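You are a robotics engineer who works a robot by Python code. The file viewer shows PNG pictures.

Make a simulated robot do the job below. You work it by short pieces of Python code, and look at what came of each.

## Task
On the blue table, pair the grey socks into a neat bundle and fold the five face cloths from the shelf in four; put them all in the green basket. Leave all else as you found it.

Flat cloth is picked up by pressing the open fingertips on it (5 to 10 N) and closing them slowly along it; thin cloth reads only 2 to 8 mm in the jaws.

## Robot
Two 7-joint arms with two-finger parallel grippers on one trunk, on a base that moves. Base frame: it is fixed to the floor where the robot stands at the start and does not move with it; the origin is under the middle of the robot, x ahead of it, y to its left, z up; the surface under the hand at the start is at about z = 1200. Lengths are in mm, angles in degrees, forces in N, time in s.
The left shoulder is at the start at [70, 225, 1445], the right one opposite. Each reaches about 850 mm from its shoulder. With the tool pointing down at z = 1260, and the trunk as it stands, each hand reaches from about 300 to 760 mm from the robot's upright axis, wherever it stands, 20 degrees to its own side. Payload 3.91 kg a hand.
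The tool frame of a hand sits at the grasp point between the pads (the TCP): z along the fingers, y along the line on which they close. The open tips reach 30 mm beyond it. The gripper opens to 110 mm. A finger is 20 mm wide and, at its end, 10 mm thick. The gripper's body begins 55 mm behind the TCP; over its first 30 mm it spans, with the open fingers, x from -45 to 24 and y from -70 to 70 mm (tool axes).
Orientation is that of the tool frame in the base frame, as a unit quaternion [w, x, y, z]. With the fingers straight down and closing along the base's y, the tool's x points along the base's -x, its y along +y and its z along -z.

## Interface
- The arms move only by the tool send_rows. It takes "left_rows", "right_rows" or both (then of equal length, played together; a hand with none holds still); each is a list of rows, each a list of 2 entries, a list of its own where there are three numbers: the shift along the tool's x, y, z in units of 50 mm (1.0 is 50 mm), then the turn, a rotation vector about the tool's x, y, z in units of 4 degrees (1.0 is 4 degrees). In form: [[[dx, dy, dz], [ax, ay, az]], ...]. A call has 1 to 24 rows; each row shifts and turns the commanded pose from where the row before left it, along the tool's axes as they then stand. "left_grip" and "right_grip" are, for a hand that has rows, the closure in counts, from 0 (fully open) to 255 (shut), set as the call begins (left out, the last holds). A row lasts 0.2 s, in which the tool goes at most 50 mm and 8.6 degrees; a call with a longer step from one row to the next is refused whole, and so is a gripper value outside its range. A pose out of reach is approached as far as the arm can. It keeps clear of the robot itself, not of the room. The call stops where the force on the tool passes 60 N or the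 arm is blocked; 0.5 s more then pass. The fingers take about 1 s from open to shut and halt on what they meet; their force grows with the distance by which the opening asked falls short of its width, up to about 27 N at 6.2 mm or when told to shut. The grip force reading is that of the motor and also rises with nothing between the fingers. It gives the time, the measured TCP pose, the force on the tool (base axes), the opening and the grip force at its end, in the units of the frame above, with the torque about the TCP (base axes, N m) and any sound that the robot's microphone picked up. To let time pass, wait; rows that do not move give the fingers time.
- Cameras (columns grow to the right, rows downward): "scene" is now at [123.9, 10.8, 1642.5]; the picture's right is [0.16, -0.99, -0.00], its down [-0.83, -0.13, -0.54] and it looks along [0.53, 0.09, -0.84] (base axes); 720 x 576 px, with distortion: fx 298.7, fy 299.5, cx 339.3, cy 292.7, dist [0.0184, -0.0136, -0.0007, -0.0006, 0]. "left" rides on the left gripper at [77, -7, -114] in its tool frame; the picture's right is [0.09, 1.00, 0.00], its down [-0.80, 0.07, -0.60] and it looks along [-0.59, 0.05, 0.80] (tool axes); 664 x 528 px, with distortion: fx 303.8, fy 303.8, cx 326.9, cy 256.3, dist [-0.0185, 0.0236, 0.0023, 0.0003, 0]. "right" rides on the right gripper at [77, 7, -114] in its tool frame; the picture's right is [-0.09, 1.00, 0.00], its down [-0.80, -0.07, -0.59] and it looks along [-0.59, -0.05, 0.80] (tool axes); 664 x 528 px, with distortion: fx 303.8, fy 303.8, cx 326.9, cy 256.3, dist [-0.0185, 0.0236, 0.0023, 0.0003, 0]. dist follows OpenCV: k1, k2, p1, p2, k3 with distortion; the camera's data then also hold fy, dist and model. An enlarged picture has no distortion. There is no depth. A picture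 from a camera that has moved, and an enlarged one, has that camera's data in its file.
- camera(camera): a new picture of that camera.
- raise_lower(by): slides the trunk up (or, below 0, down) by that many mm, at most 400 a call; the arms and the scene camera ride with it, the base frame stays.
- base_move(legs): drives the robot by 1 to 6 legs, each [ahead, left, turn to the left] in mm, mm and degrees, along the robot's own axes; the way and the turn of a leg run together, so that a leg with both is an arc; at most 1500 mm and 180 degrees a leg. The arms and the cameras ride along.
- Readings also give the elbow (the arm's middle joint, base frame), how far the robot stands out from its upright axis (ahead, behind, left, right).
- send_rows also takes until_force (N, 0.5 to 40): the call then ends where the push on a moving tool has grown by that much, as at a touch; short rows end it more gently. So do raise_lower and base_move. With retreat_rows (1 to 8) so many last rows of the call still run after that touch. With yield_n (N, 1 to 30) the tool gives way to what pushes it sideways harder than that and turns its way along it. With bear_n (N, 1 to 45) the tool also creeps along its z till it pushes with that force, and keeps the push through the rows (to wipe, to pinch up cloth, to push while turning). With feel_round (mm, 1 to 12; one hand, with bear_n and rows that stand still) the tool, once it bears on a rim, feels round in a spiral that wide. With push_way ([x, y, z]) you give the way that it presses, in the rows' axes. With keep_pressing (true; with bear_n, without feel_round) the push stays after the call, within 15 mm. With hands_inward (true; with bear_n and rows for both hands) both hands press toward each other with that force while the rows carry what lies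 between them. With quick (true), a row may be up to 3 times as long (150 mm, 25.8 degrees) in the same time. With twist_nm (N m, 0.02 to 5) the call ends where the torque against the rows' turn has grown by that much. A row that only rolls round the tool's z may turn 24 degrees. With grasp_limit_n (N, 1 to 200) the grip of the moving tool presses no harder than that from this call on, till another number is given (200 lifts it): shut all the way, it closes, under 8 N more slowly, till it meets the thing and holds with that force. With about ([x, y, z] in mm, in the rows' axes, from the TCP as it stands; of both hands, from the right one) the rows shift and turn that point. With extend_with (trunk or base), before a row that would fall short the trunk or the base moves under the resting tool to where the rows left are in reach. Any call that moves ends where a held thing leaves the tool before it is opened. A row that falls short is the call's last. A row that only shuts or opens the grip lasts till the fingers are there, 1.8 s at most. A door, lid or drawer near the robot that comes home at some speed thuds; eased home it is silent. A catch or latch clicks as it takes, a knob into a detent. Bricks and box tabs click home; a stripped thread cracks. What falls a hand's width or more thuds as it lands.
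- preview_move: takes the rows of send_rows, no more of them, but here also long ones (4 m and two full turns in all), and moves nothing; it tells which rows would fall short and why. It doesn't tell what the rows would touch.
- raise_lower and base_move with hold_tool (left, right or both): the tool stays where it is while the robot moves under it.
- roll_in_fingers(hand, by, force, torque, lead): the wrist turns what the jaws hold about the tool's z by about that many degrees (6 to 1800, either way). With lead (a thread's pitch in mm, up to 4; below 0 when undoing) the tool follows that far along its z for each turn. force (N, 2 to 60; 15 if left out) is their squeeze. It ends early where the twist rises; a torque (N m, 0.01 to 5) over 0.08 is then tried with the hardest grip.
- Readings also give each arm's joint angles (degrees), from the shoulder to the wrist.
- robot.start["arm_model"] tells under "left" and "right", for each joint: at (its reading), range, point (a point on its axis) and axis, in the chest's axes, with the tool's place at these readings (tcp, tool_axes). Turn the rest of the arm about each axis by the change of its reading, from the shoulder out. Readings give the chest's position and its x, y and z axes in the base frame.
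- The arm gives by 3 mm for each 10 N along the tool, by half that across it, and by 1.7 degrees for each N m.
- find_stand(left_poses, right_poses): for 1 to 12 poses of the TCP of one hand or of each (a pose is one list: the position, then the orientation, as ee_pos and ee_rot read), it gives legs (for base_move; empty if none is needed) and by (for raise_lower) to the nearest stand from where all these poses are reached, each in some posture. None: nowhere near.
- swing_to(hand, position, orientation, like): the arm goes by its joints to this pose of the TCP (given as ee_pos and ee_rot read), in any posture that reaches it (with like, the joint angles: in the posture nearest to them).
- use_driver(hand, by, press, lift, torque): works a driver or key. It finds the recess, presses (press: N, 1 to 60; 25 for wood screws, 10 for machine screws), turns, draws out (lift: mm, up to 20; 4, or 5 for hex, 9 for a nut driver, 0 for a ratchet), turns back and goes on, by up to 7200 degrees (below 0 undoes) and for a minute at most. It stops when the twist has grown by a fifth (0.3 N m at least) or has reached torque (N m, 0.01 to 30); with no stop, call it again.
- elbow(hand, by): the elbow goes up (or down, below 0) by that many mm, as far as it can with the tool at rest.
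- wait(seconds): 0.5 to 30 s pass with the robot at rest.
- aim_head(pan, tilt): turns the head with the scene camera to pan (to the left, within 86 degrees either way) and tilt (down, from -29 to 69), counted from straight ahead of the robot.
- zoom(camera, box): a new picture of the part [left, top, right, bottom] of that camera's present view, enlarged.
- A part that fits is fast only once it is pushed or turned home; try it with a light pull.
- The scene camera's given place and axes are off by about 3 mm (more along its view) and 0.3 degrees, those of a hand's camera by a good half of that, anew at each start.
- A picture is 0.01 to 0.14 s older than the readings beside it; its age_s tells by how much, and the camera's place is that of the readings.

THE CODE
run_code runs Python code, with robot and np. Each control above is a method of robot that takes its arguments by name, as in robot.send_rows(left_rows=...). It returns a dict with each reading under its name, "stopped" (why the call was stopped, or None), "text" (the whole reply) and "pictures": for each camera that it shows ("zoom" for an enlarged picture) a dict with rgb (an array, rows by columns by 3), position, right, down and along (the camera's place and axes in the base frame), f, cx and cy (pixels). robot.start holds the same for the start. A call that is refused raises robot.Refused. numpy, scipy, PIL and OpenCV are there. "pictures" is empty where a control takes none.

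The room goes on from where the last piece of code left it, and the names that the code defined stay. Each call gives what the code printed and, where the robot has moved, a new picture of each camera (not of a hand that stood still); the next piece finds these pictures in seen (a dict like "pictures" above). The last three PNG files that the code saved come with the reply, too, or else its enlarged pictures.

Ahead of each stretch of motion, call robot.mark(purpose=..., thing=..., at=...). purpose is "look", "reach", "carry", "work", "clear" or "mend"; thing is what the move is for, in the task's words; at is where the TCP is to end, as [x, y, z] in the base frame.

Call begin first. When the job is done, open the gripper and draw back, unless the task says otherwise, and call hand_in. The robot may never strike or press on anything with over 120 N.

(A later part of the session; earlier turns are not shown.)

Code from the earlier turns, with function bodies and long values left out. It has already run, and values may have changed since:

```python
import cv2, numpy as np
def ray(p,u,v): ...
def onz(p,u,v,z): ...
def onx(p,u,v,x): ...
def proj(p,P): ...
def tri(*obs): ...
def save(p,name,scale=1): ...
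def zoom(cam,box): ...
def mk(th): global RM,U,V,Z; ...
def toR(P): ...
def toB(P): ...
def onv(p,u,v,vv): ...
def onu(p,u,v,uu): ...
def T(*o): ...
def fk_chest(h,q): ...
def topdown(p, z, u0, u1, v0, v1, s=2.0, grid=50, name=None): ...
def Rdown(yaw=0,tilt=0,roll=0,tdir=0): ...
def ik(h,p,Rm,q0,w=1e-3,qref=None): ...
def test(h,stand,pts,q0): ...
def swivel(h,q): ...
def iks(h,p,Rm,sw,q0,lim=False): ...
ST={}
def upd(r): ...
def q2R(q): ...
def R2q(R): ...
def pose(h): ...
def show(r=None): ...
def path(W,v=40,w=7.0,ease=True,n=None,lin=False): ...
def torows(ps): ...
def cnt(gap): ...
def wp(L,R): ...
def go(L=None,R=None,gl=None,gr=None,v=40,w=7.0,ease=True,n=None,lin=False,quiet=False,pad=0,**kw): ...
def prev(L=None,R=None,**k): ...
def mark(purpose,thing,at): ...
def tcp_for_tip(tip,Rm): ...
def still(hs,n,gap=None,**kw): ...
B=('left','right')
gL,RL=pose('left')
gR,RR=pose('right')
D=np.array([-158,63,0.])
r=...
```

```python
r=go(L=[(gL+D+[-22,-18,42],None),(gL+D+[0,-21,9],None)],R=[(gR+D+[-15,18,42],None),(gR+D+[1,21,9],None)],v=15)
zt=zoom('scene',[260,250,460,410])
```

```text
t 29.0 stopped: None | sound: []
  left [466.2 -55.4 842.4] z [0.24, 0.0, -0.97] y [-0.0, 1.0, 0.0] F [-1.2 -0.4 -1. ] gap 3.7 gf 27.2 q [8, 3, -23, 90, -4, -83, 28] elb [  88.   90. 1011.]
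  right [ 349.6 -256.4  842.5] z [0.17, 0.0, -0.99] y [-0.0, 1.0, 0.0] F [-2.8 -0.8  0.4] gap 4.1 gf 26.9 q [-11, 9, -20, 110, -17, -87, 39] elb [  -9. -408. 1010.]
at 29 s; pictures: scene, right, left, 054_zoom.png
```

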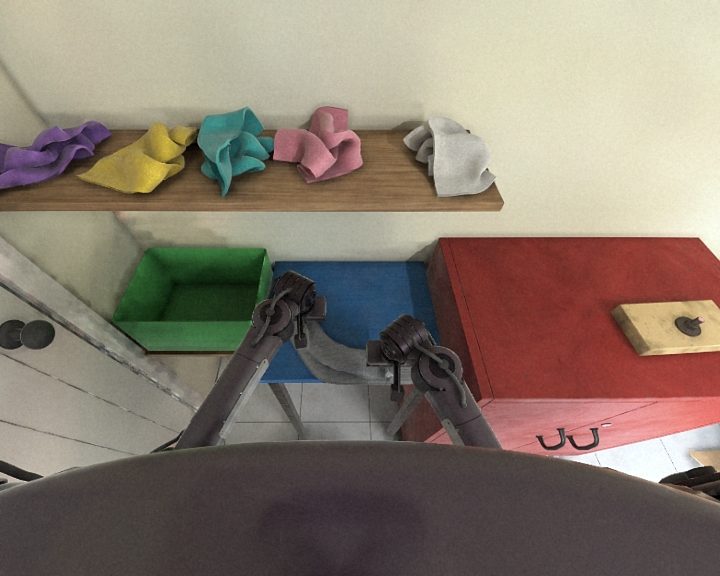

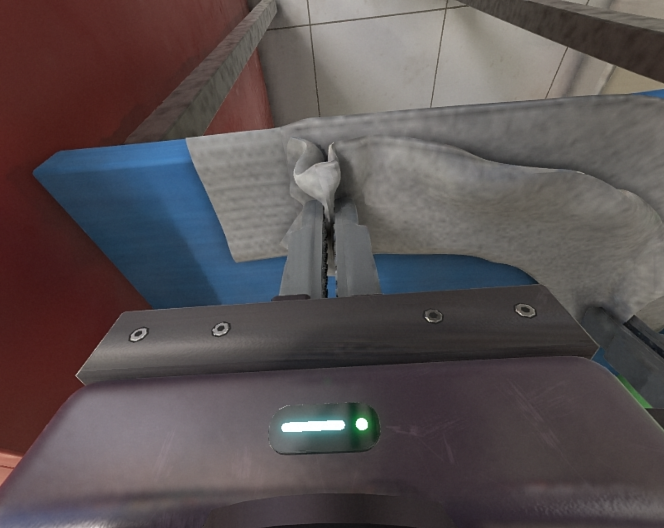

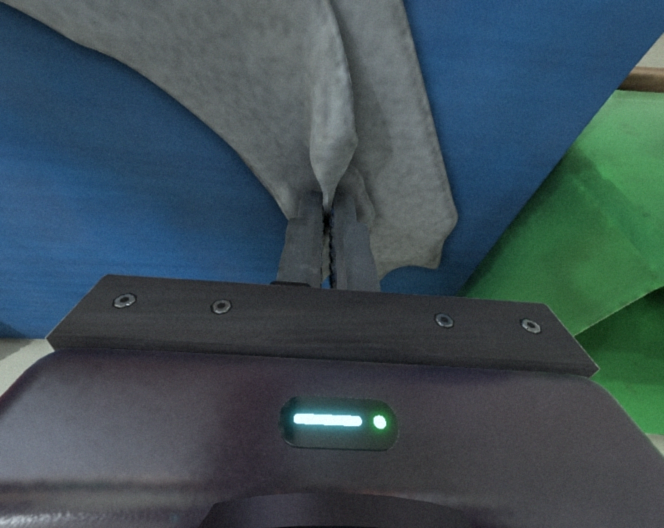

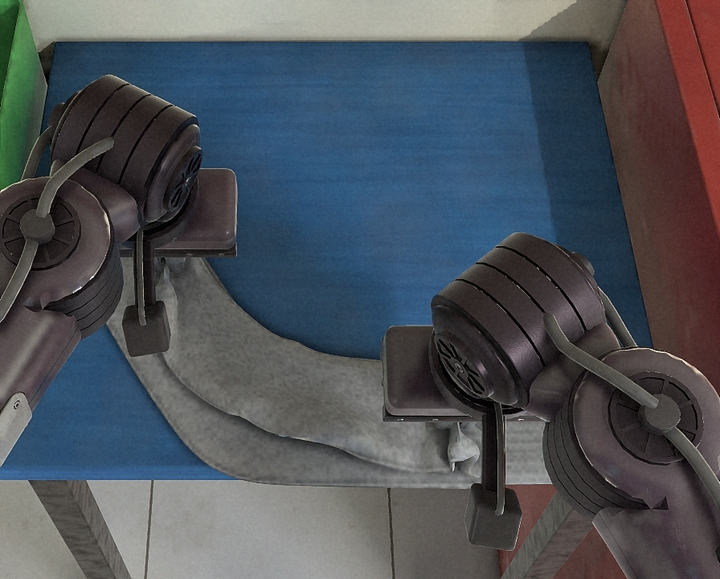

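```python
zt=zoom('scene',[285,310,405,400])
za=zoom('right',[280,80,664,360])
zb=zoom('left',[150,0,480,280])
```

```text
at 29 s; pictures: 056_zoom.png, 057_zoom.png, 058_zoom.png
```

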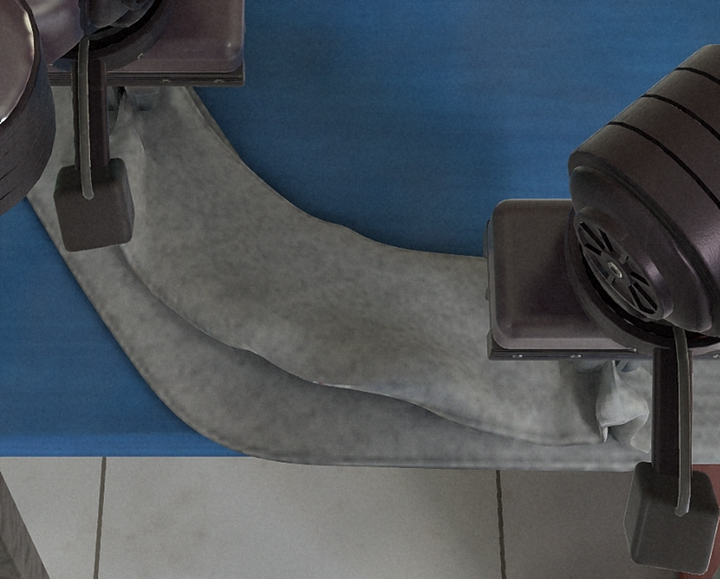

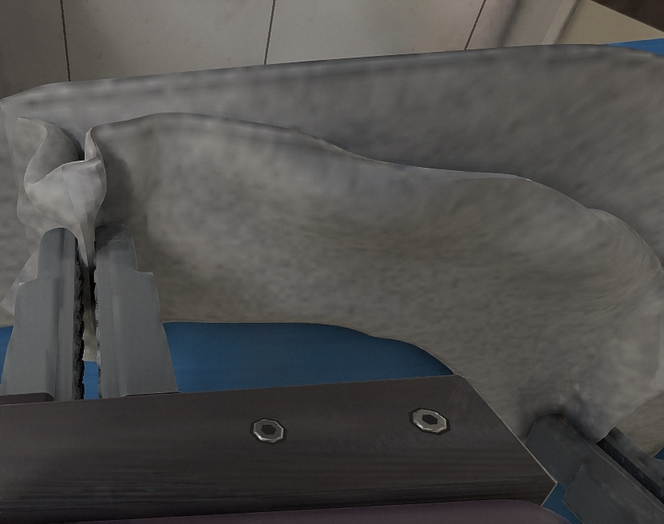

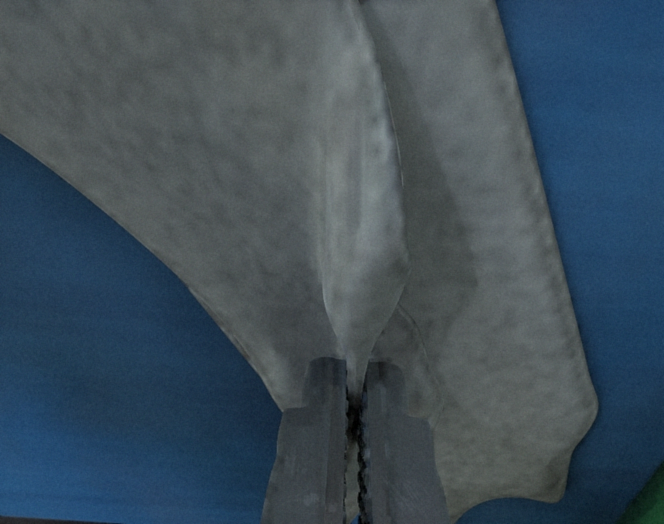

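```python
mark('mend','grey sock onto its mate',gL+D)
r=go(L=[(gL+D+[-15,-19,55],None),(gL+D+[-62,-25,72],None),(gL+D+[-68,-30,45],None),(gL+D+[-40,-28,20],None),(gL+D+[-2,-19,9],None)],
     R=[(gR+D+[-15,19,55],None),(gR+D+[-55,8,72],None),(gR+D+[-58,5,45],None),(gR+D+[-35,10,20],None),(gR+D+[0,19,9],None)],v=18)
zt=zoom('scene',[275,300,425,410])
```

```text
t 32.0 stopped: None | sound: []
  left [464.3 -54.7 843.3] z [0.24, 0.0, -0.97] y [-0.0, 1.0, 0.0] F [-0.5  0.3 -0.9] gap 3.7 gf 26.7 q [8, 4, -23, 91, -5, -83, 28] elb [  86.   91. 1010.]
  right [ 349.1 -256.5  842.5] z [0.17, 0.0, -0.99] y [-0.0, 1.0, 0.0] F [-0.9 -2.1 -0.4] gap 4.1 gf 27.0 q [-11, 8, -19, 110, -20, -88, 40] elb [  -9. -407. 1009.]
at 32 s; pictures: scene, 060_zoom.png
```

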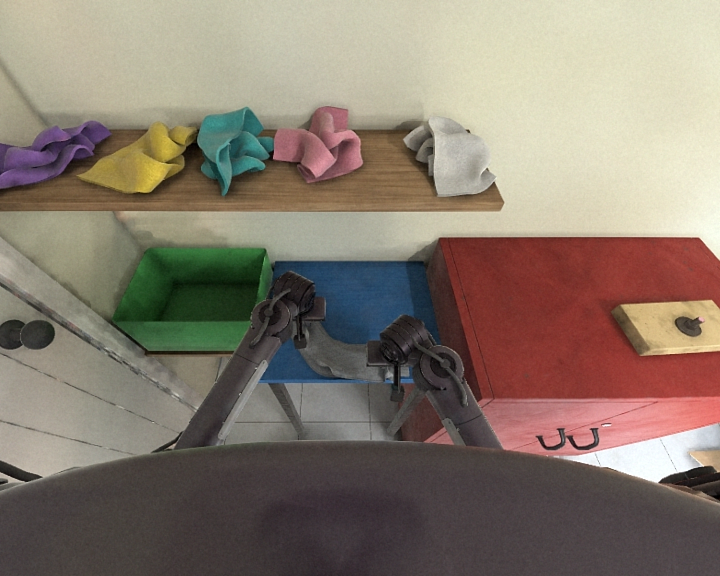

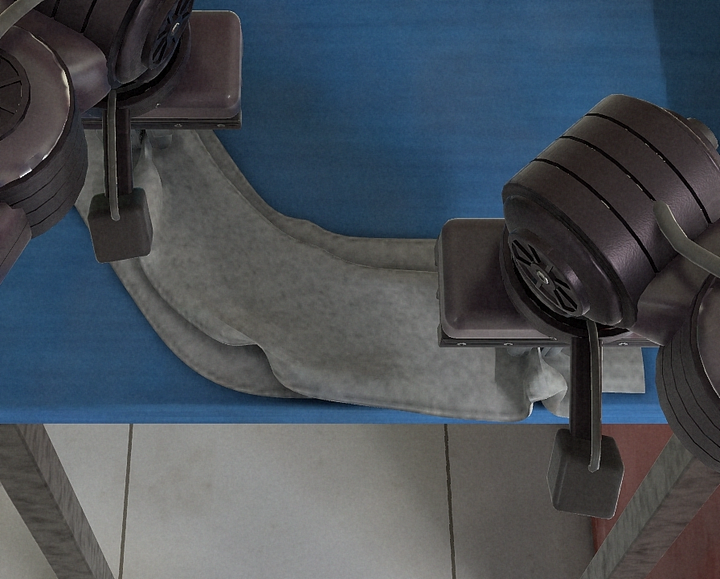

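```python
pr=robot.camera(camera='right')['pictures']['right'];pl=robot.camera(camera='left')['pictures']['left']
topdown(zt,805,290,600,-360,60,s=2.5,name='td.png')
topdown(pr,805,290,600,-360,60,s=2.5,name='tdr.png')
topdown(pl,805,290,600,-360,60,s=2.5,name='tdl.png');
```

```text
at 32 s; pictures: td.png, tdr.png, tdl.png
```

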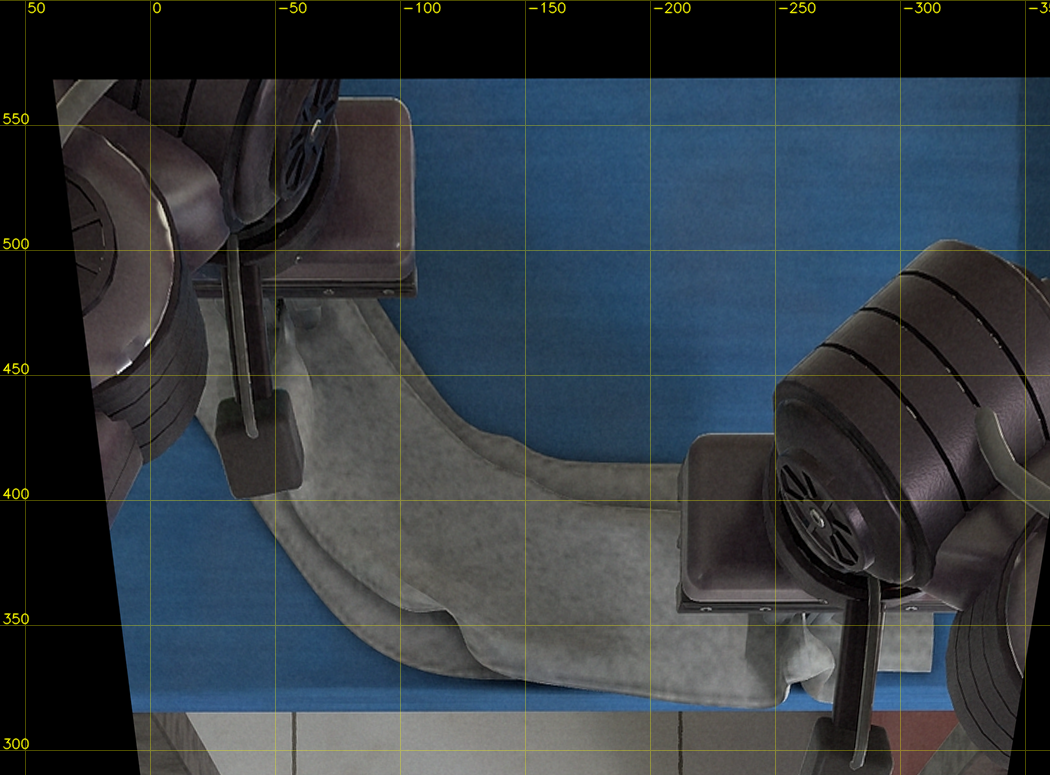

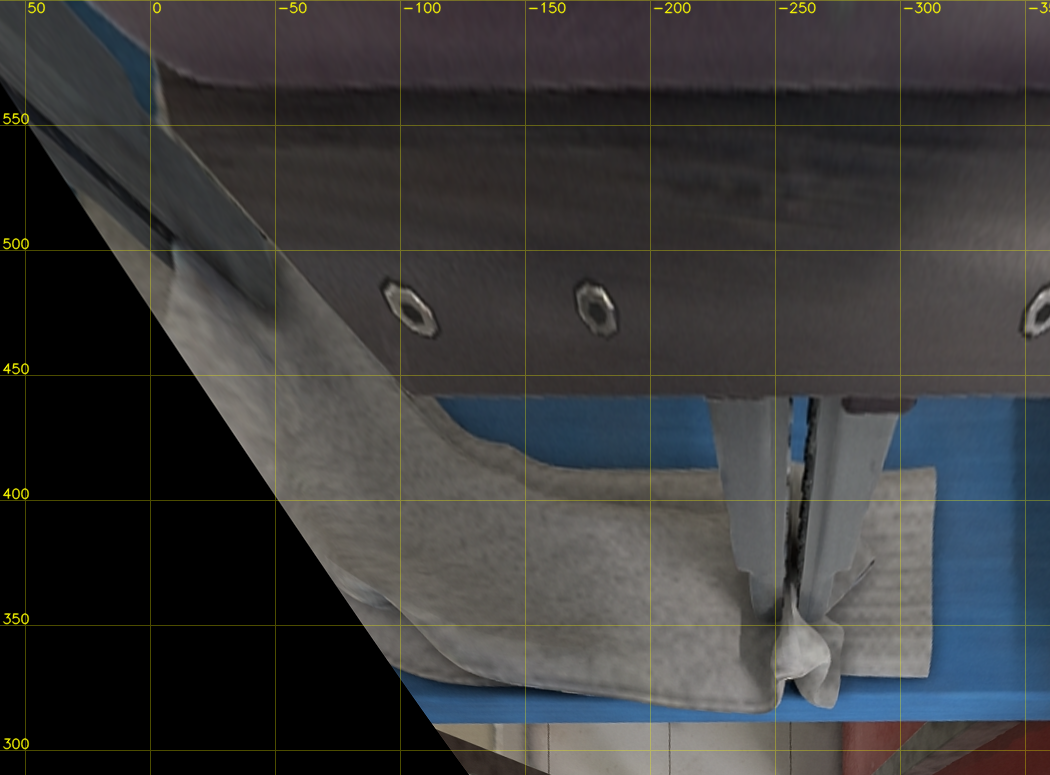

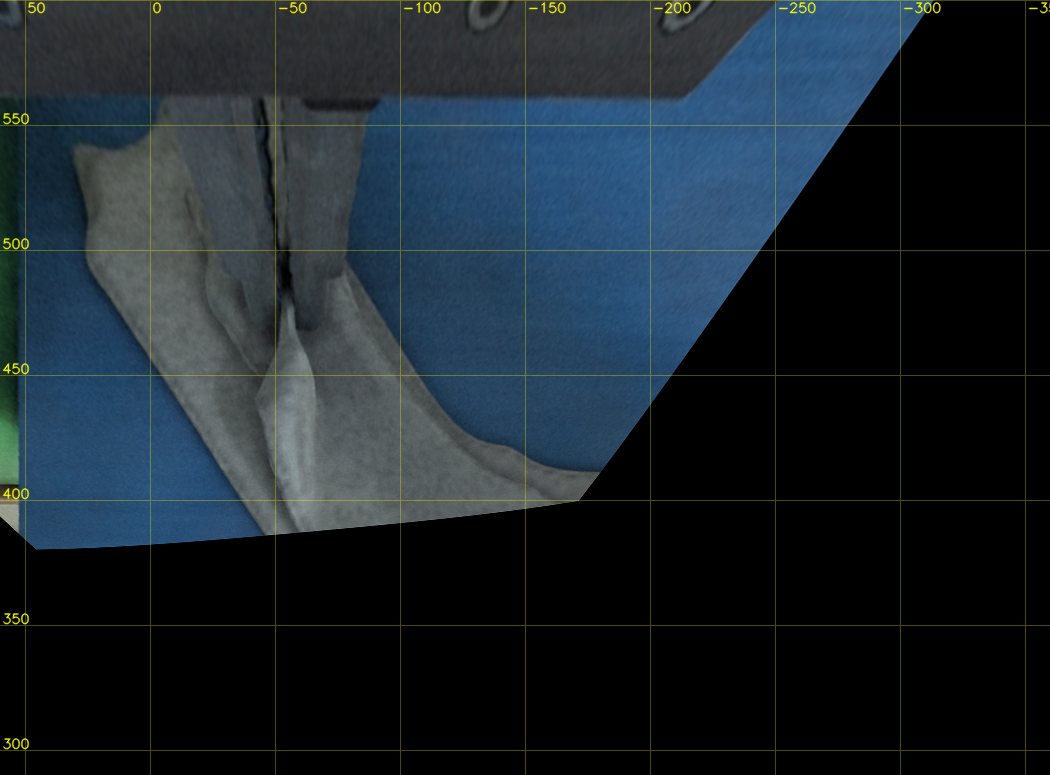

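```python
pL,_=pose('left');pR,_=pose('right')
mark('carry','grey sock onto its mate',pL+[14,14,0])
r=go(L=[(pL+[6,7,10],None),(pL+[15,14,-3],None)],R=[(pR+[7,0,10],None),(pR+[15,-2,-3],None)],v=10,quiet=True)
mark('clear','grey socks',pL+[0,30,70])
pL,_=pose('left');pR,_=pose('right')
r=go(L=[(pL+[0,14,0],None)],R=[(pR+[0,-16,0],None)],gl=56,gr=56,n=5,ease=False,quiet=True)
r=go(L=[(pL+[-5,20,35],None),(pL+[0,35,70],None)],R=[(pR+[0,-20,35],None),(pR+[0,-35,70],None)],v=30)
zt=zoom('scene',[260,280,440,400])
```

```text
t 36.3 stopped: None | sound: []
  left [479.   -5.6 910.3] z [0.24, 0.0, -0.97] y [-0.0, 1.0, 0.0] F [-0.5  0.9 -1. ] gap 56.4 gf 0.1 q [8, 1, -12, 99, -9, -93, 21] elb [  92.   80. 1011.]
  right [ 365.  -292.8  909.2] z [0.18, 0.01, -0.98] y [-0.0, 1.0, 0.0] F [-1.1 -0.6 -1.7] gap 55.8 gf 0.0 q [-11, 0, -8, 119, -22, -98, 29] elb [  -8. -365. 1007.]
at 36 s; pictures: scene, right, left, 067_zoom.png
```

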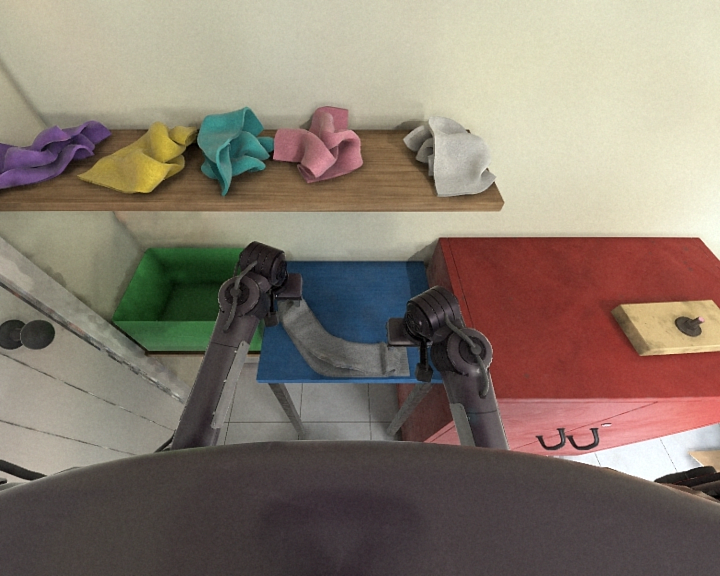

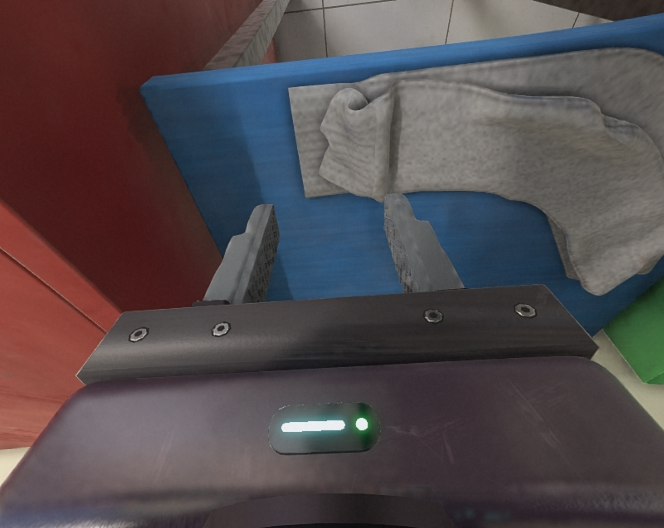

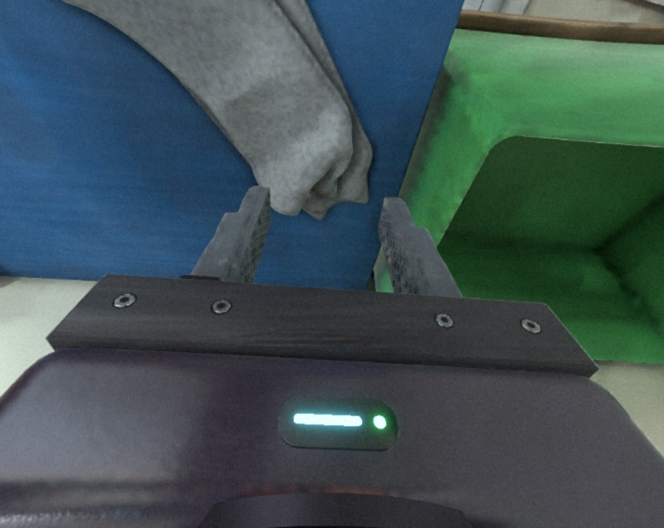

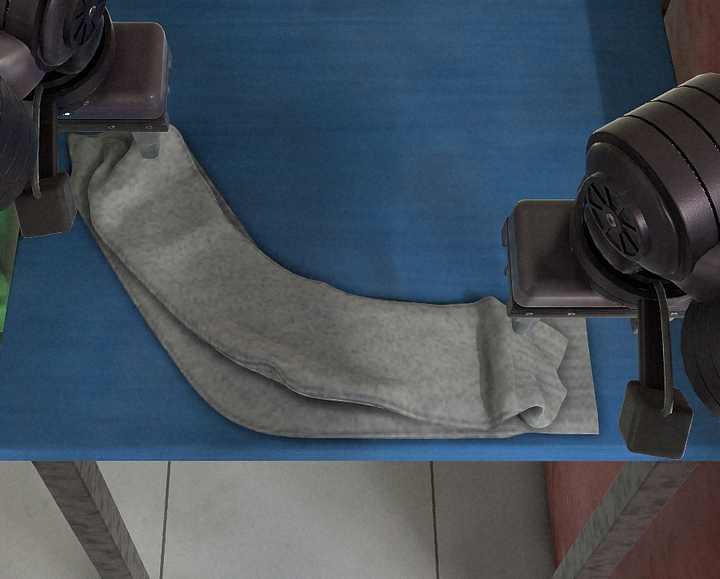

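```python
za=zoom('right',[270,40,560,270])
zb=zoom('left',[150,0,440,240])
topdown(zt,808,290,600,-360,60,s=2.5,name='td.png')
save(za,'a.png');save(zb,'b.png')
```

```text
at 36 s; pictures: td.png, a.png, b.png
```

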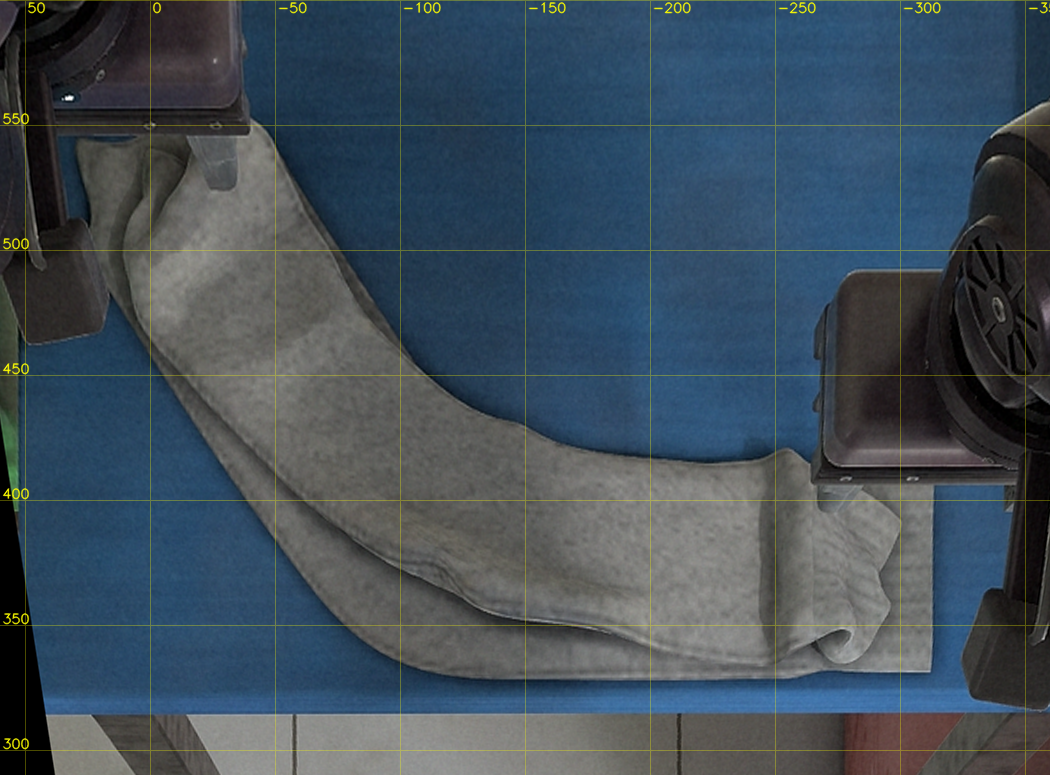

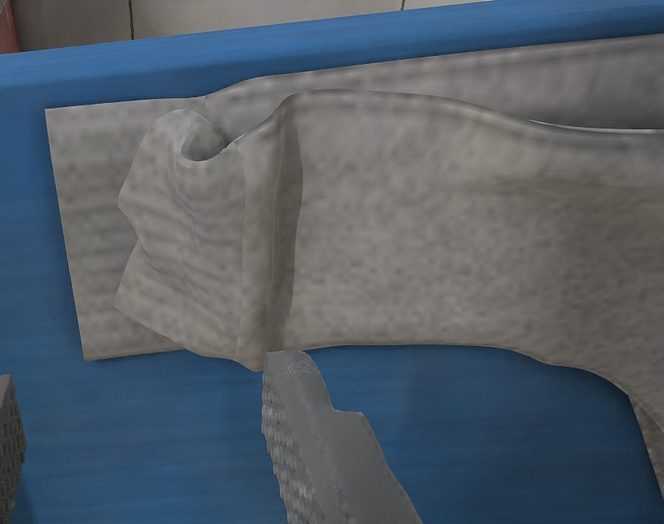

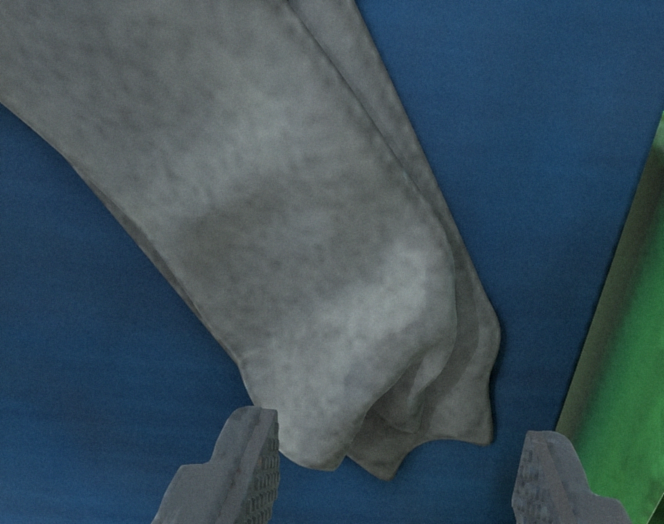

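```python
def press(hs,N=7,tries=4,rows=4):
    for i in range(tries):
        r=still(hs,rows,bear_n=N)
        f=[-(toR(ST[h+'_force'])@pose(h)[1][:,2]) for h in hs]
        if min(f)>N-2.5: break
    return r
RL=Rdown(-55,2.5,tdir=180+35)   # outer (toe-side) finger a little lower
print(RL[:,1],RL[:,2])
pL=tcp_for_tip((513,-15,808),RL)
mark('reach','toes of both grey socks',pL)
r=go(L=[(pL+[-8,3,45],Rdown(-40,5)),(pL+[0,0,6],RL)],gl=54,v=25)
r=press(['left'],8); show(r)
```

```text
[ 0.8  0.6 -0. ] [-0. -0. -1.]
t 39.4 stopped: None | sound: []
  left [513.8 -14.6 844.5] z [-0.03, -0.02, -1.0] y [0.82, 0.57, -0.04] F [-1.3 -0.3 -1. ] gap 53.4 gf 0.1 q [23, -5, -5, 70, -14, -94, -34] elb [ 163.   51. 1038.]
  right [ 364.7 -293.   909. ] z [0.18, 0.0, -0.98] y [-0.0, 1.0, 0.0] F [-0.7 -1.4 -1.9] gap 55.8 gf 0.1 q [-11, 0, -8, 119, -22, -98, 29] elb [  -9. -366. 1007.]
t 40.6 stopped: None | sound: []
  left [513.6 -15.1 833.7] z [-0.03, -0.02, -1.0] y [0.82, 0.57, -0.04] F [-2.4  0.7  8.6] gap 53.0 gf 0.0 q [23, -5, -6, 68, -14, -92, -34] elb [ 164.   53. 1038.]
  right [ 364.4 -292.9  909.2] z [0.18, 0.0, -0.98] y [-0.0, 1.0, 0.0] F [ 0.4 -0.1 -1.9] gap 55.8 gf 0.0 q [-11, 0, -8, 119, -22, -98, 29] elb [  -8. -366. 1007.]
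at 41 s; pictures: scene, left
```

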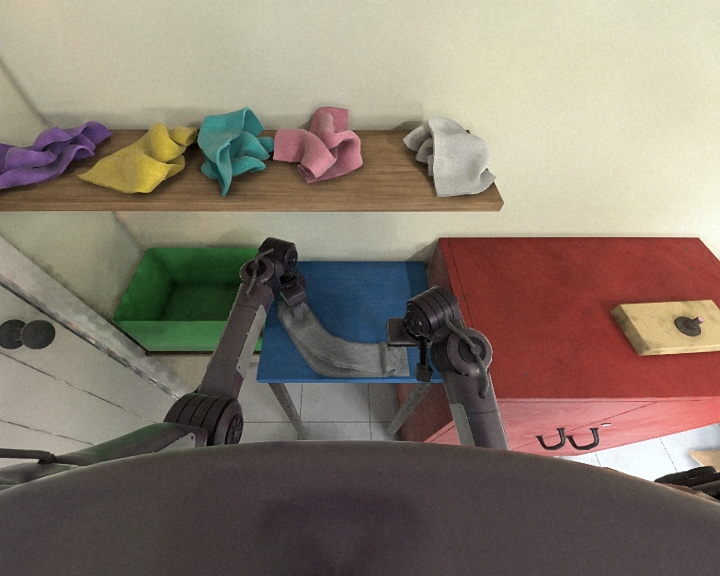

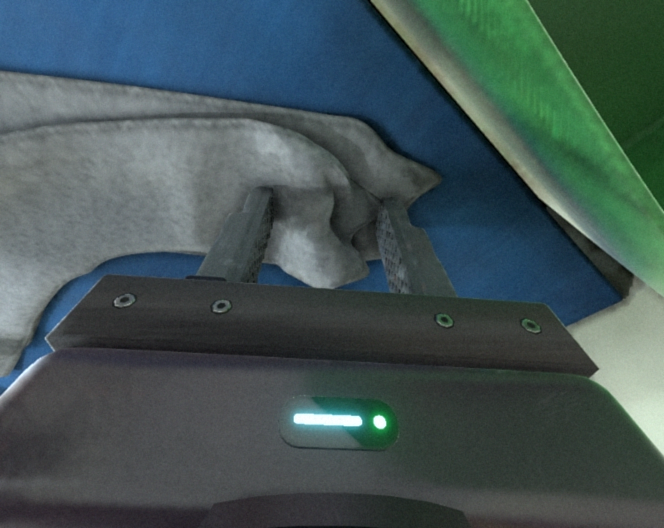

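```python
r=still(['left'],6,gap=0,bear_n=8); show(r)
f=np.array([.82,.57,0])
p0,_=pose('left')
mark('work','fold the toes of the grey socks',(397,-134,850))
r=go(L=[(p0-f*14+[0,0,40],Rdown(-52,0)),(p0-f*55+[0,0,75],Rdown(-46,0))],v=18)
zt=zoom('scene',[260,280,440,400])
```

```text
t 46.8 stopped: None | sound: []
  left [514.5 -15.4 833.4] z [-0.03, -0.02, -1.0] y [0.82, 0.57, -0.04] F [-2.1  0.1  8.9] gap 8.2 gf 9.4 q [24, -5, -6, 67, -14, -92, -34] elb [ 166.   52. 1039.]
  right [ 364.3 -293.1  909.3] z [0.18, 0.01, -0.98] y [-0.0, 1.0, 0.0] F [ 0.4  0.1 -2.5] gap 55.8 gf 0.1 q [-11, 0, -8, 119, -22, -98, 29] elb [  -8. -366. 1007.]
t 49.2 stopped: None | sound: []
  left [468.1 -47.  903.6] z [0.0, 0.0, -1.0] y [0.72, 0.7, 0.0] F [-0.8 -0.2 -1.3] gap 7.8 gf 8.5 q [16, -3, -18, 89, 8, -105, -35] elb [ 128.   57. 1022.]
  right [ 364.6 -293.1  909.3] z [0.18, 0.0, -0.98] y [-0.0, 1.0, 0.0] F [ 0.3  1.7 -1.2] gap 55.8 gf 0.1 q [-11, 0, -8, 119, -22, -98, 29] elb [  -9. -365. 1007.]
  !! left off by 5.0
at 49 s; pictures: scene, left, 076_zoom.png
```

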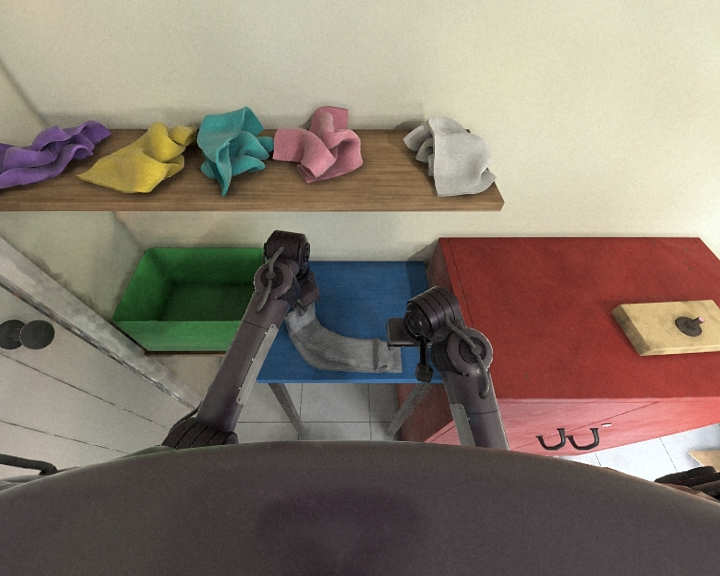

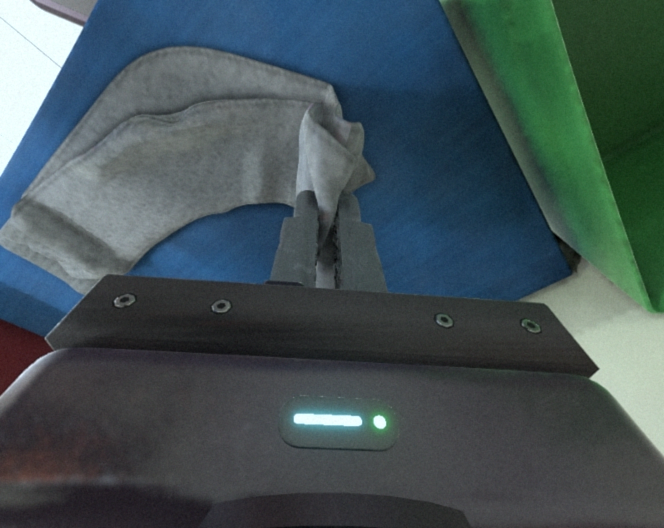

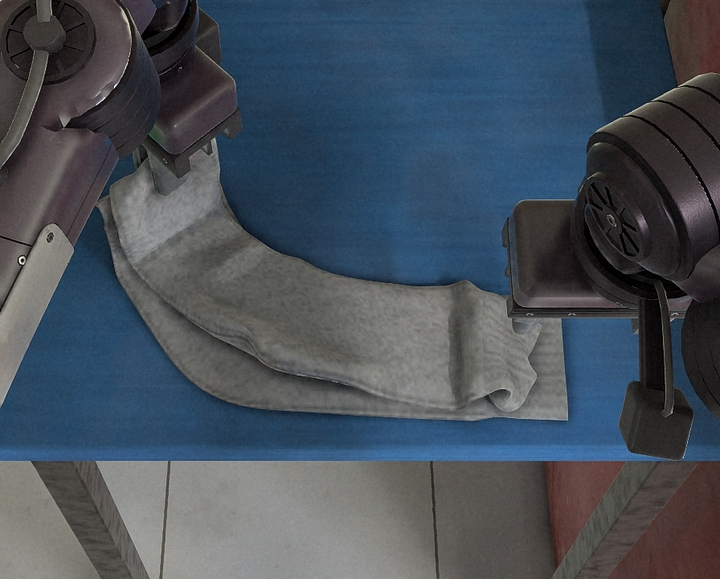

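```python
zb=zoom('left',[230,50,430,220])
za=zoom('scene',[270,285,350,360])
pr=robot.camera(camera='right')['pictures']['right']; save(pr,'a.png'); save(za,'b.png'); save(zb,'c.png')
```

```text
at 50 s; pictures: a.png, b.png, c.png
```

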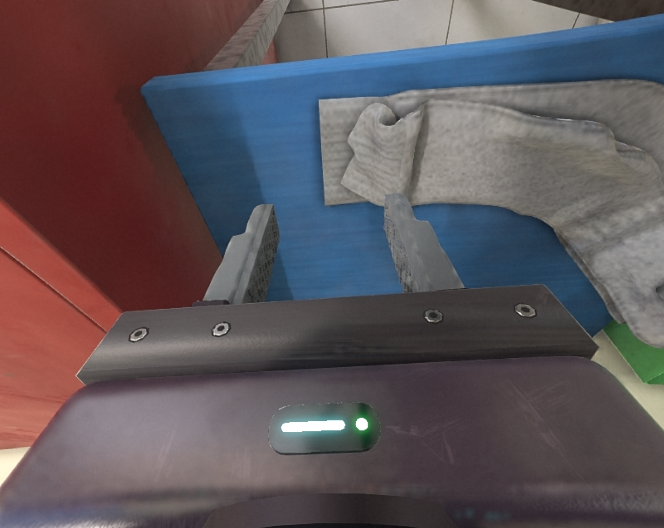

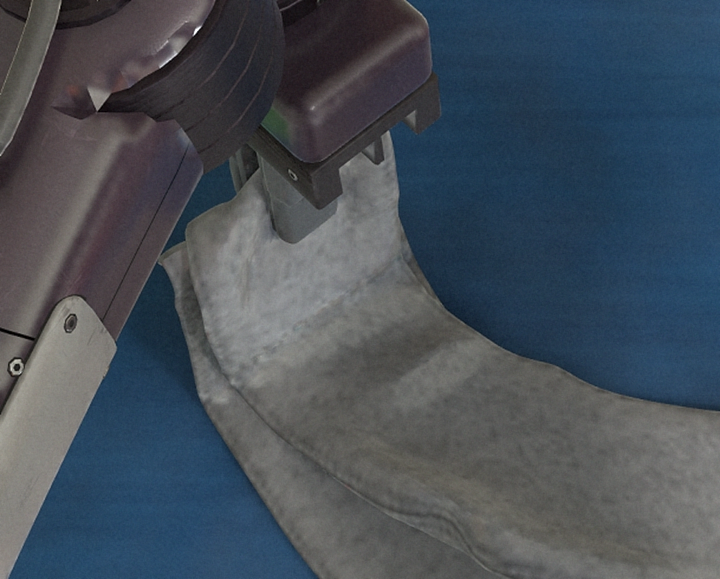

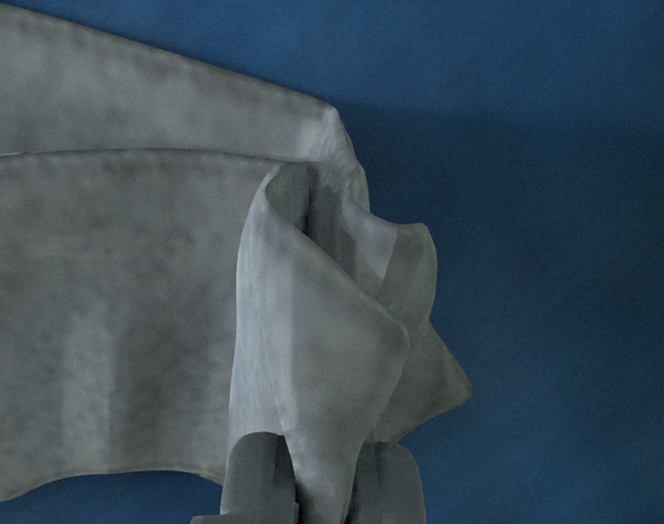

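```python
r=go(L=[((443,-64,920),Rdown(-40,2)),((416,-98,902),Rdown(-31,4)),((400,-128,858),Rdown(-25,5))],gl=0,v=18)
zt=zoom('scene',[260,280,440,400])
```

```text
t 51.2 stopped: None | sound: []
  left [445.2 -62.  918.4] z [0.03, 0.0, -1.0] y [0.65, 0.76, 0.02] F [-0.2 -0.  -1.9] gap 7.8 gf 8.6 q [17, 4, -33, 94, 38, -108, -46] elb [ 134.   88. 1024.]
  right [ 364.6 -293.2  909.1] z [0.18, 0.0, -0.98] y [-0.0, 1.0, 0.0] F [-0.2 -0.8 -0.9] gap 55.8 gf 0.0 q [-11, 0, -8, 119, -22, -98, 29] elb [  -9. -365. 1007.]
  !! left off by 100.2
at 51 s; pictures: scene, left, 082_zoom.png
```

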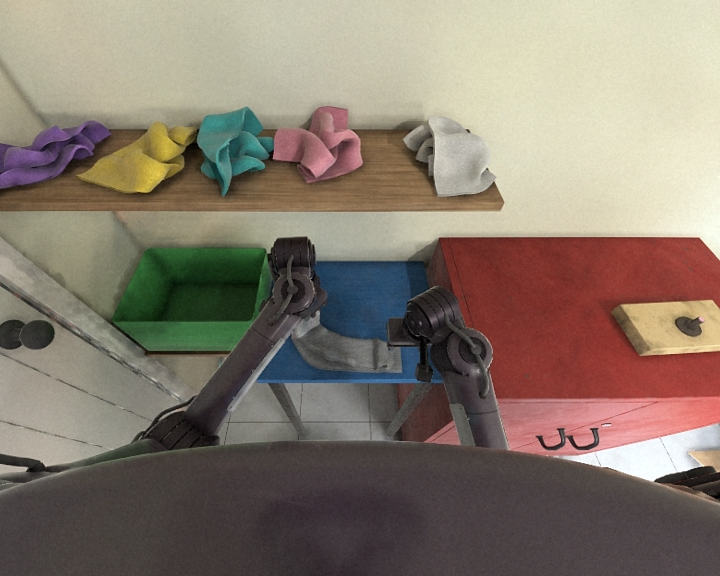

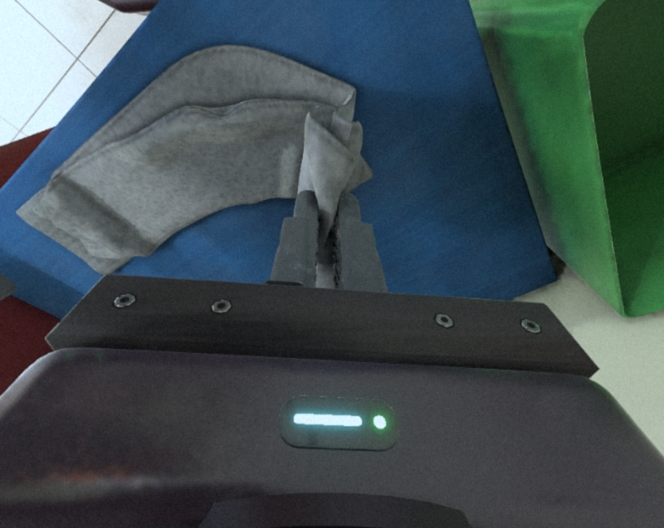

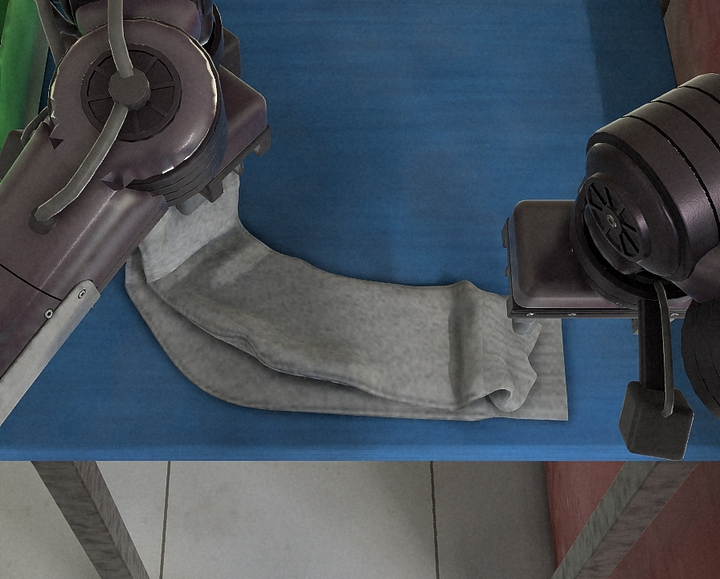

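```python
print(r['text']); print([k for k in r])
prev(L=[((416,-98,902),Rdown(-31,4)),((400,-128,858),Rdown(-25,5))])
prev(L=[((416,-98,902),Rdown(-31,15)),((398,-128,858),Rdown(-25,15))])
```

```text
t: 51.2
left_ee_pos: [433.9, -117.3, 918.4]
left_ee_rot: [0.015, 0.404, 0.915, 0.006]
left_force: [-0.2, 0.0, -1.9]
left_wrist_torque: [0.02, 0.08, -0.05]
left_finger_gap: 7.8
left_grip_force: 8.6
left_joint angles: [17.4, 3.7, -33.4, 93.7, 38.3, -108.5, -45.5]
left_elbow: [144.0, 71.0, 1024.0]
left hand out of reach, approached as far as the arm can: row 3 (row 3: the arm would meet the robot's body; short by 7.0 mm and 1.0 degrees)
right_ee_pos: [325.0, -336.6, 909.1]
right_ee_rot: [0.088, 0.061, 0.994, -0.004]
right_force: [-0.3, -0.8, -0.9]
right_wrist_torque: [0.06, -0.07, 0.01]
right_finger_gap: 55.8
right_grip_force: 0.0
right_joint angles: [-11.1, -0.5, -8.0, 118.8, -22.2, -98.2, 29.1]
right_elbow: [-55.0, -361.0, 1007.0]
left joints allow a turn about the tool's z of: [150.0, 0.0]
trunk travel left (down, up): [-800.0, 140.0]
robot x, y, heading: [-60.6, -140.9, -7.3]
stands out: [540.0, 260.0, 300.0, 280.0]
chest position: [-55.0, -140.1, 1304.8]
chest axes: [[0.9922, -0.1245, -0.003], [0.1245, 0.9922, 0.0002], [0.0029, -0.0006, 1.0]]
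head pan, tilt: [0.1, 54.9]
['stopped', 'text', 't', 'left_ee_pos', 'left_ee_rot', 'left_force', 'left_wrist_torque', 'left_finger_gap', 'left_grip_force', 'left_joint angles', 'left_elbow', 'left hand out of reach, approached as far as the arm can', 'right_ee_pos', 'right_ee_rot', 'right_force', 'right_wrist_torque', 'right_finger_gap', 'right_grip_force', 'right_joint angles', 'right_elbow', "left joints allow a turn about the tool's z of", 'trunk travel left (down, up)', 'robot x, y, heading', 'stands out', 'chest position', 'chest axes', 'head pan, tilt', 'pictures']
left hand would fall short: row 1, 2 (row 1: the arm would meet the robot's body; short by 49.0 mm and 10.0 degrees; another posture of the arm reaches the last pose; with extend_with the robot looks for a place from which the rows are in reach)
every row is in reach
at 51 s; pictures: scene
```

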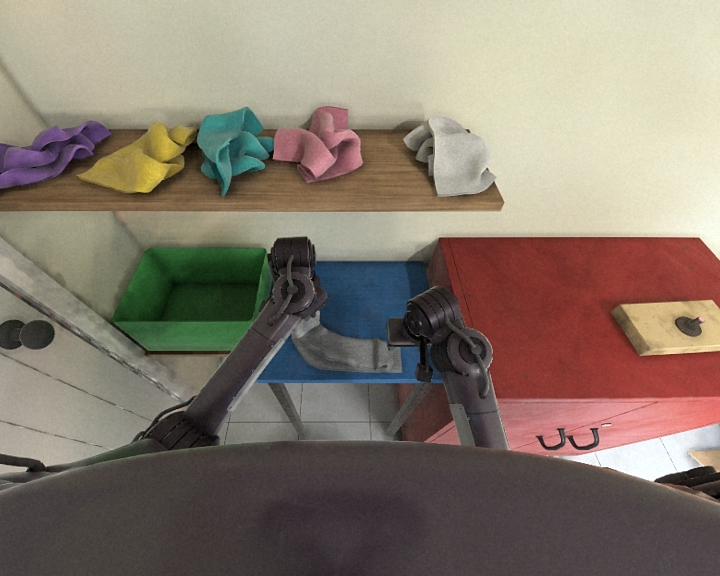

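```python
_show=show
def show(r=None):
    _show(r)
    if r is not None:
        for line in r['text'].split('\n'):
            if any(w in line for w in('reach','sound','heard','left the','slip','stopp','ended','thud')): print('  >>',line)
def prev(L=None,R=None,v=40,w=7.0,pr=True):
    pa=path(wp(L,R),v,w,False); 
    N=len(next(iter(pa.values())))-1
    if N>24: pa=path(wp(L,R),v,w,False); idx=np.linspace(0,N,25).round().astype(int); pa={h:[pa[h][i] for i in idx] for h in pa}
    t=robot.preview_move(**{h+'_rows':torows(pa[h]) for h in pa})['text']
    ok=t.startswith('every row')
    if pr and not ok: print('PREVIEW:',t)
    return ok
_go=go
def go(L=None,R=None,force=False,**k):
    if not force and not prev(L,R): raise Exception('not in reach')
    return _go(L,R,**k)
r=go(L=[((416,-98,902),Rdown(-31,15)),((394,-128,856),Rdown(-25,15))],v=18)
zt=zoom('scene',[260,280,440,400])
```

```text
t 53.5 stopped: None | sound: []
  left [ 393.8 -128.4  856.8] z [0.26, -0.01, -0.97] y [0.41, 0.9, 0.1] F [ 1.1  0.1 -0.9] gap 7.8 gf 8.9 q [7, 3, -49, 95, 55, -85, -32] elb [  81.   79. 1010.]
  right [ 364.5 -293.4  909.2] z [0.18, 0.0, -0.98] y [-0.0, 1.0, 0.0] F [-0.  -0.6 -1. ] gap 55.8 gf 0.1 q [-11, 0, -8, 119, -22, -98, 29] elb [  -9. -366. 1008.]
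at 54 s; pictures: scene, left, 089_zoom.png
```

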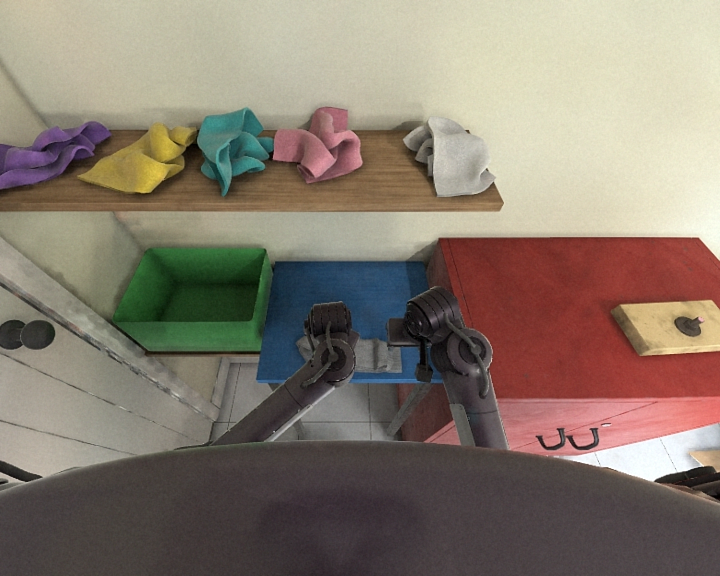

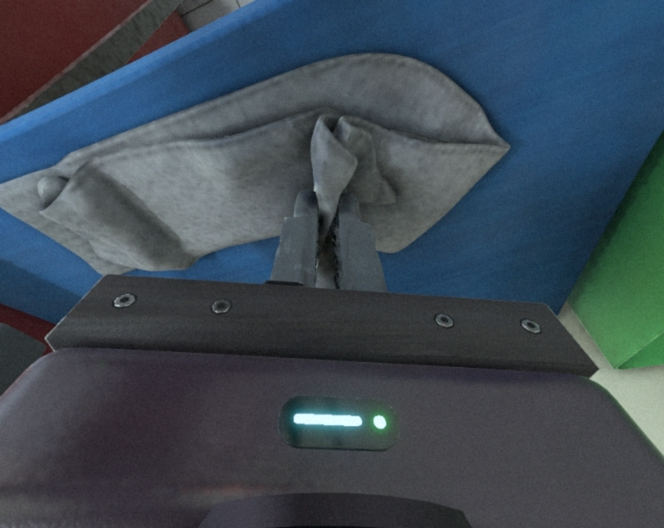

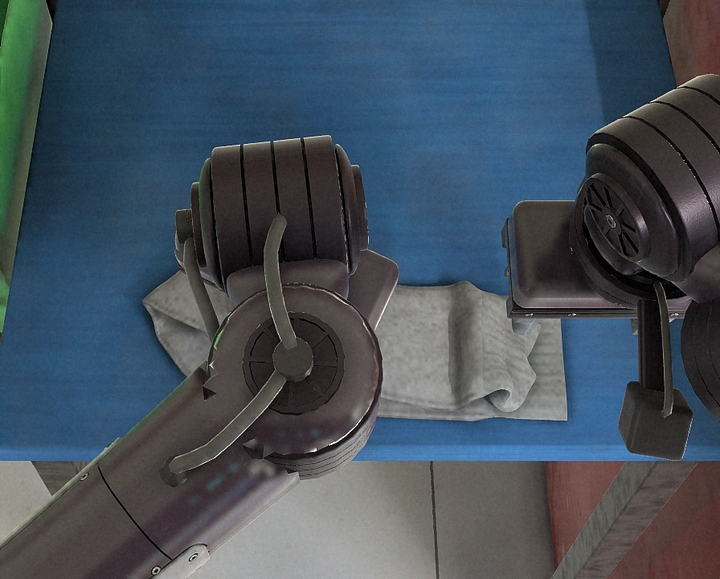

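```python
p0,R0=pose('left')
mark('clear','grey socks',(400,0,920))
r=go(L=[(p0+[-4,-10,-10],None)],n=2,ease=False,quiet=True)
r=still(['left'],3,gap=40)
r=go(L=[(p0+[-6,-14,25],None),(p0+[0,30,65],Rdown(-15,18)),((400,10,930),Rdown(0,20))],R=[(None,None),((372,-285,895),Rdown(0,10)),((382,-275,870),Rdown(0,8))],v=35)
zt=zoom('scene',[260,290,440,410])
topdown(zt,808,290,600,-360,60,s=2.5,name='td.png');
```

```text
t 58.9 stopped: None | sound: []
  left [401.2  11.8 929.3] z [0.34, -0.01, -0.94] y [0.01, 1.0, -0.0] F [-0.5  0.5 -1.7] gap 39.8 gf 0.0 q [-5, 13, -25, 119, 35, -91, -7] elb [  23.  138. 1011.]
  right [ 382.7 -274.2  870. ] z [0.13, -0.01, -0.99] y [0.01, 1.0, -0.01] F [ 0.5 -2.8  2. ] gap 55.8 gf 0.0 q [-6, 2, -12, 108, -21, -95, 33] elb [  17. -376. 1006.]
at 59 s; pictures: scene, right, left, td.png
```

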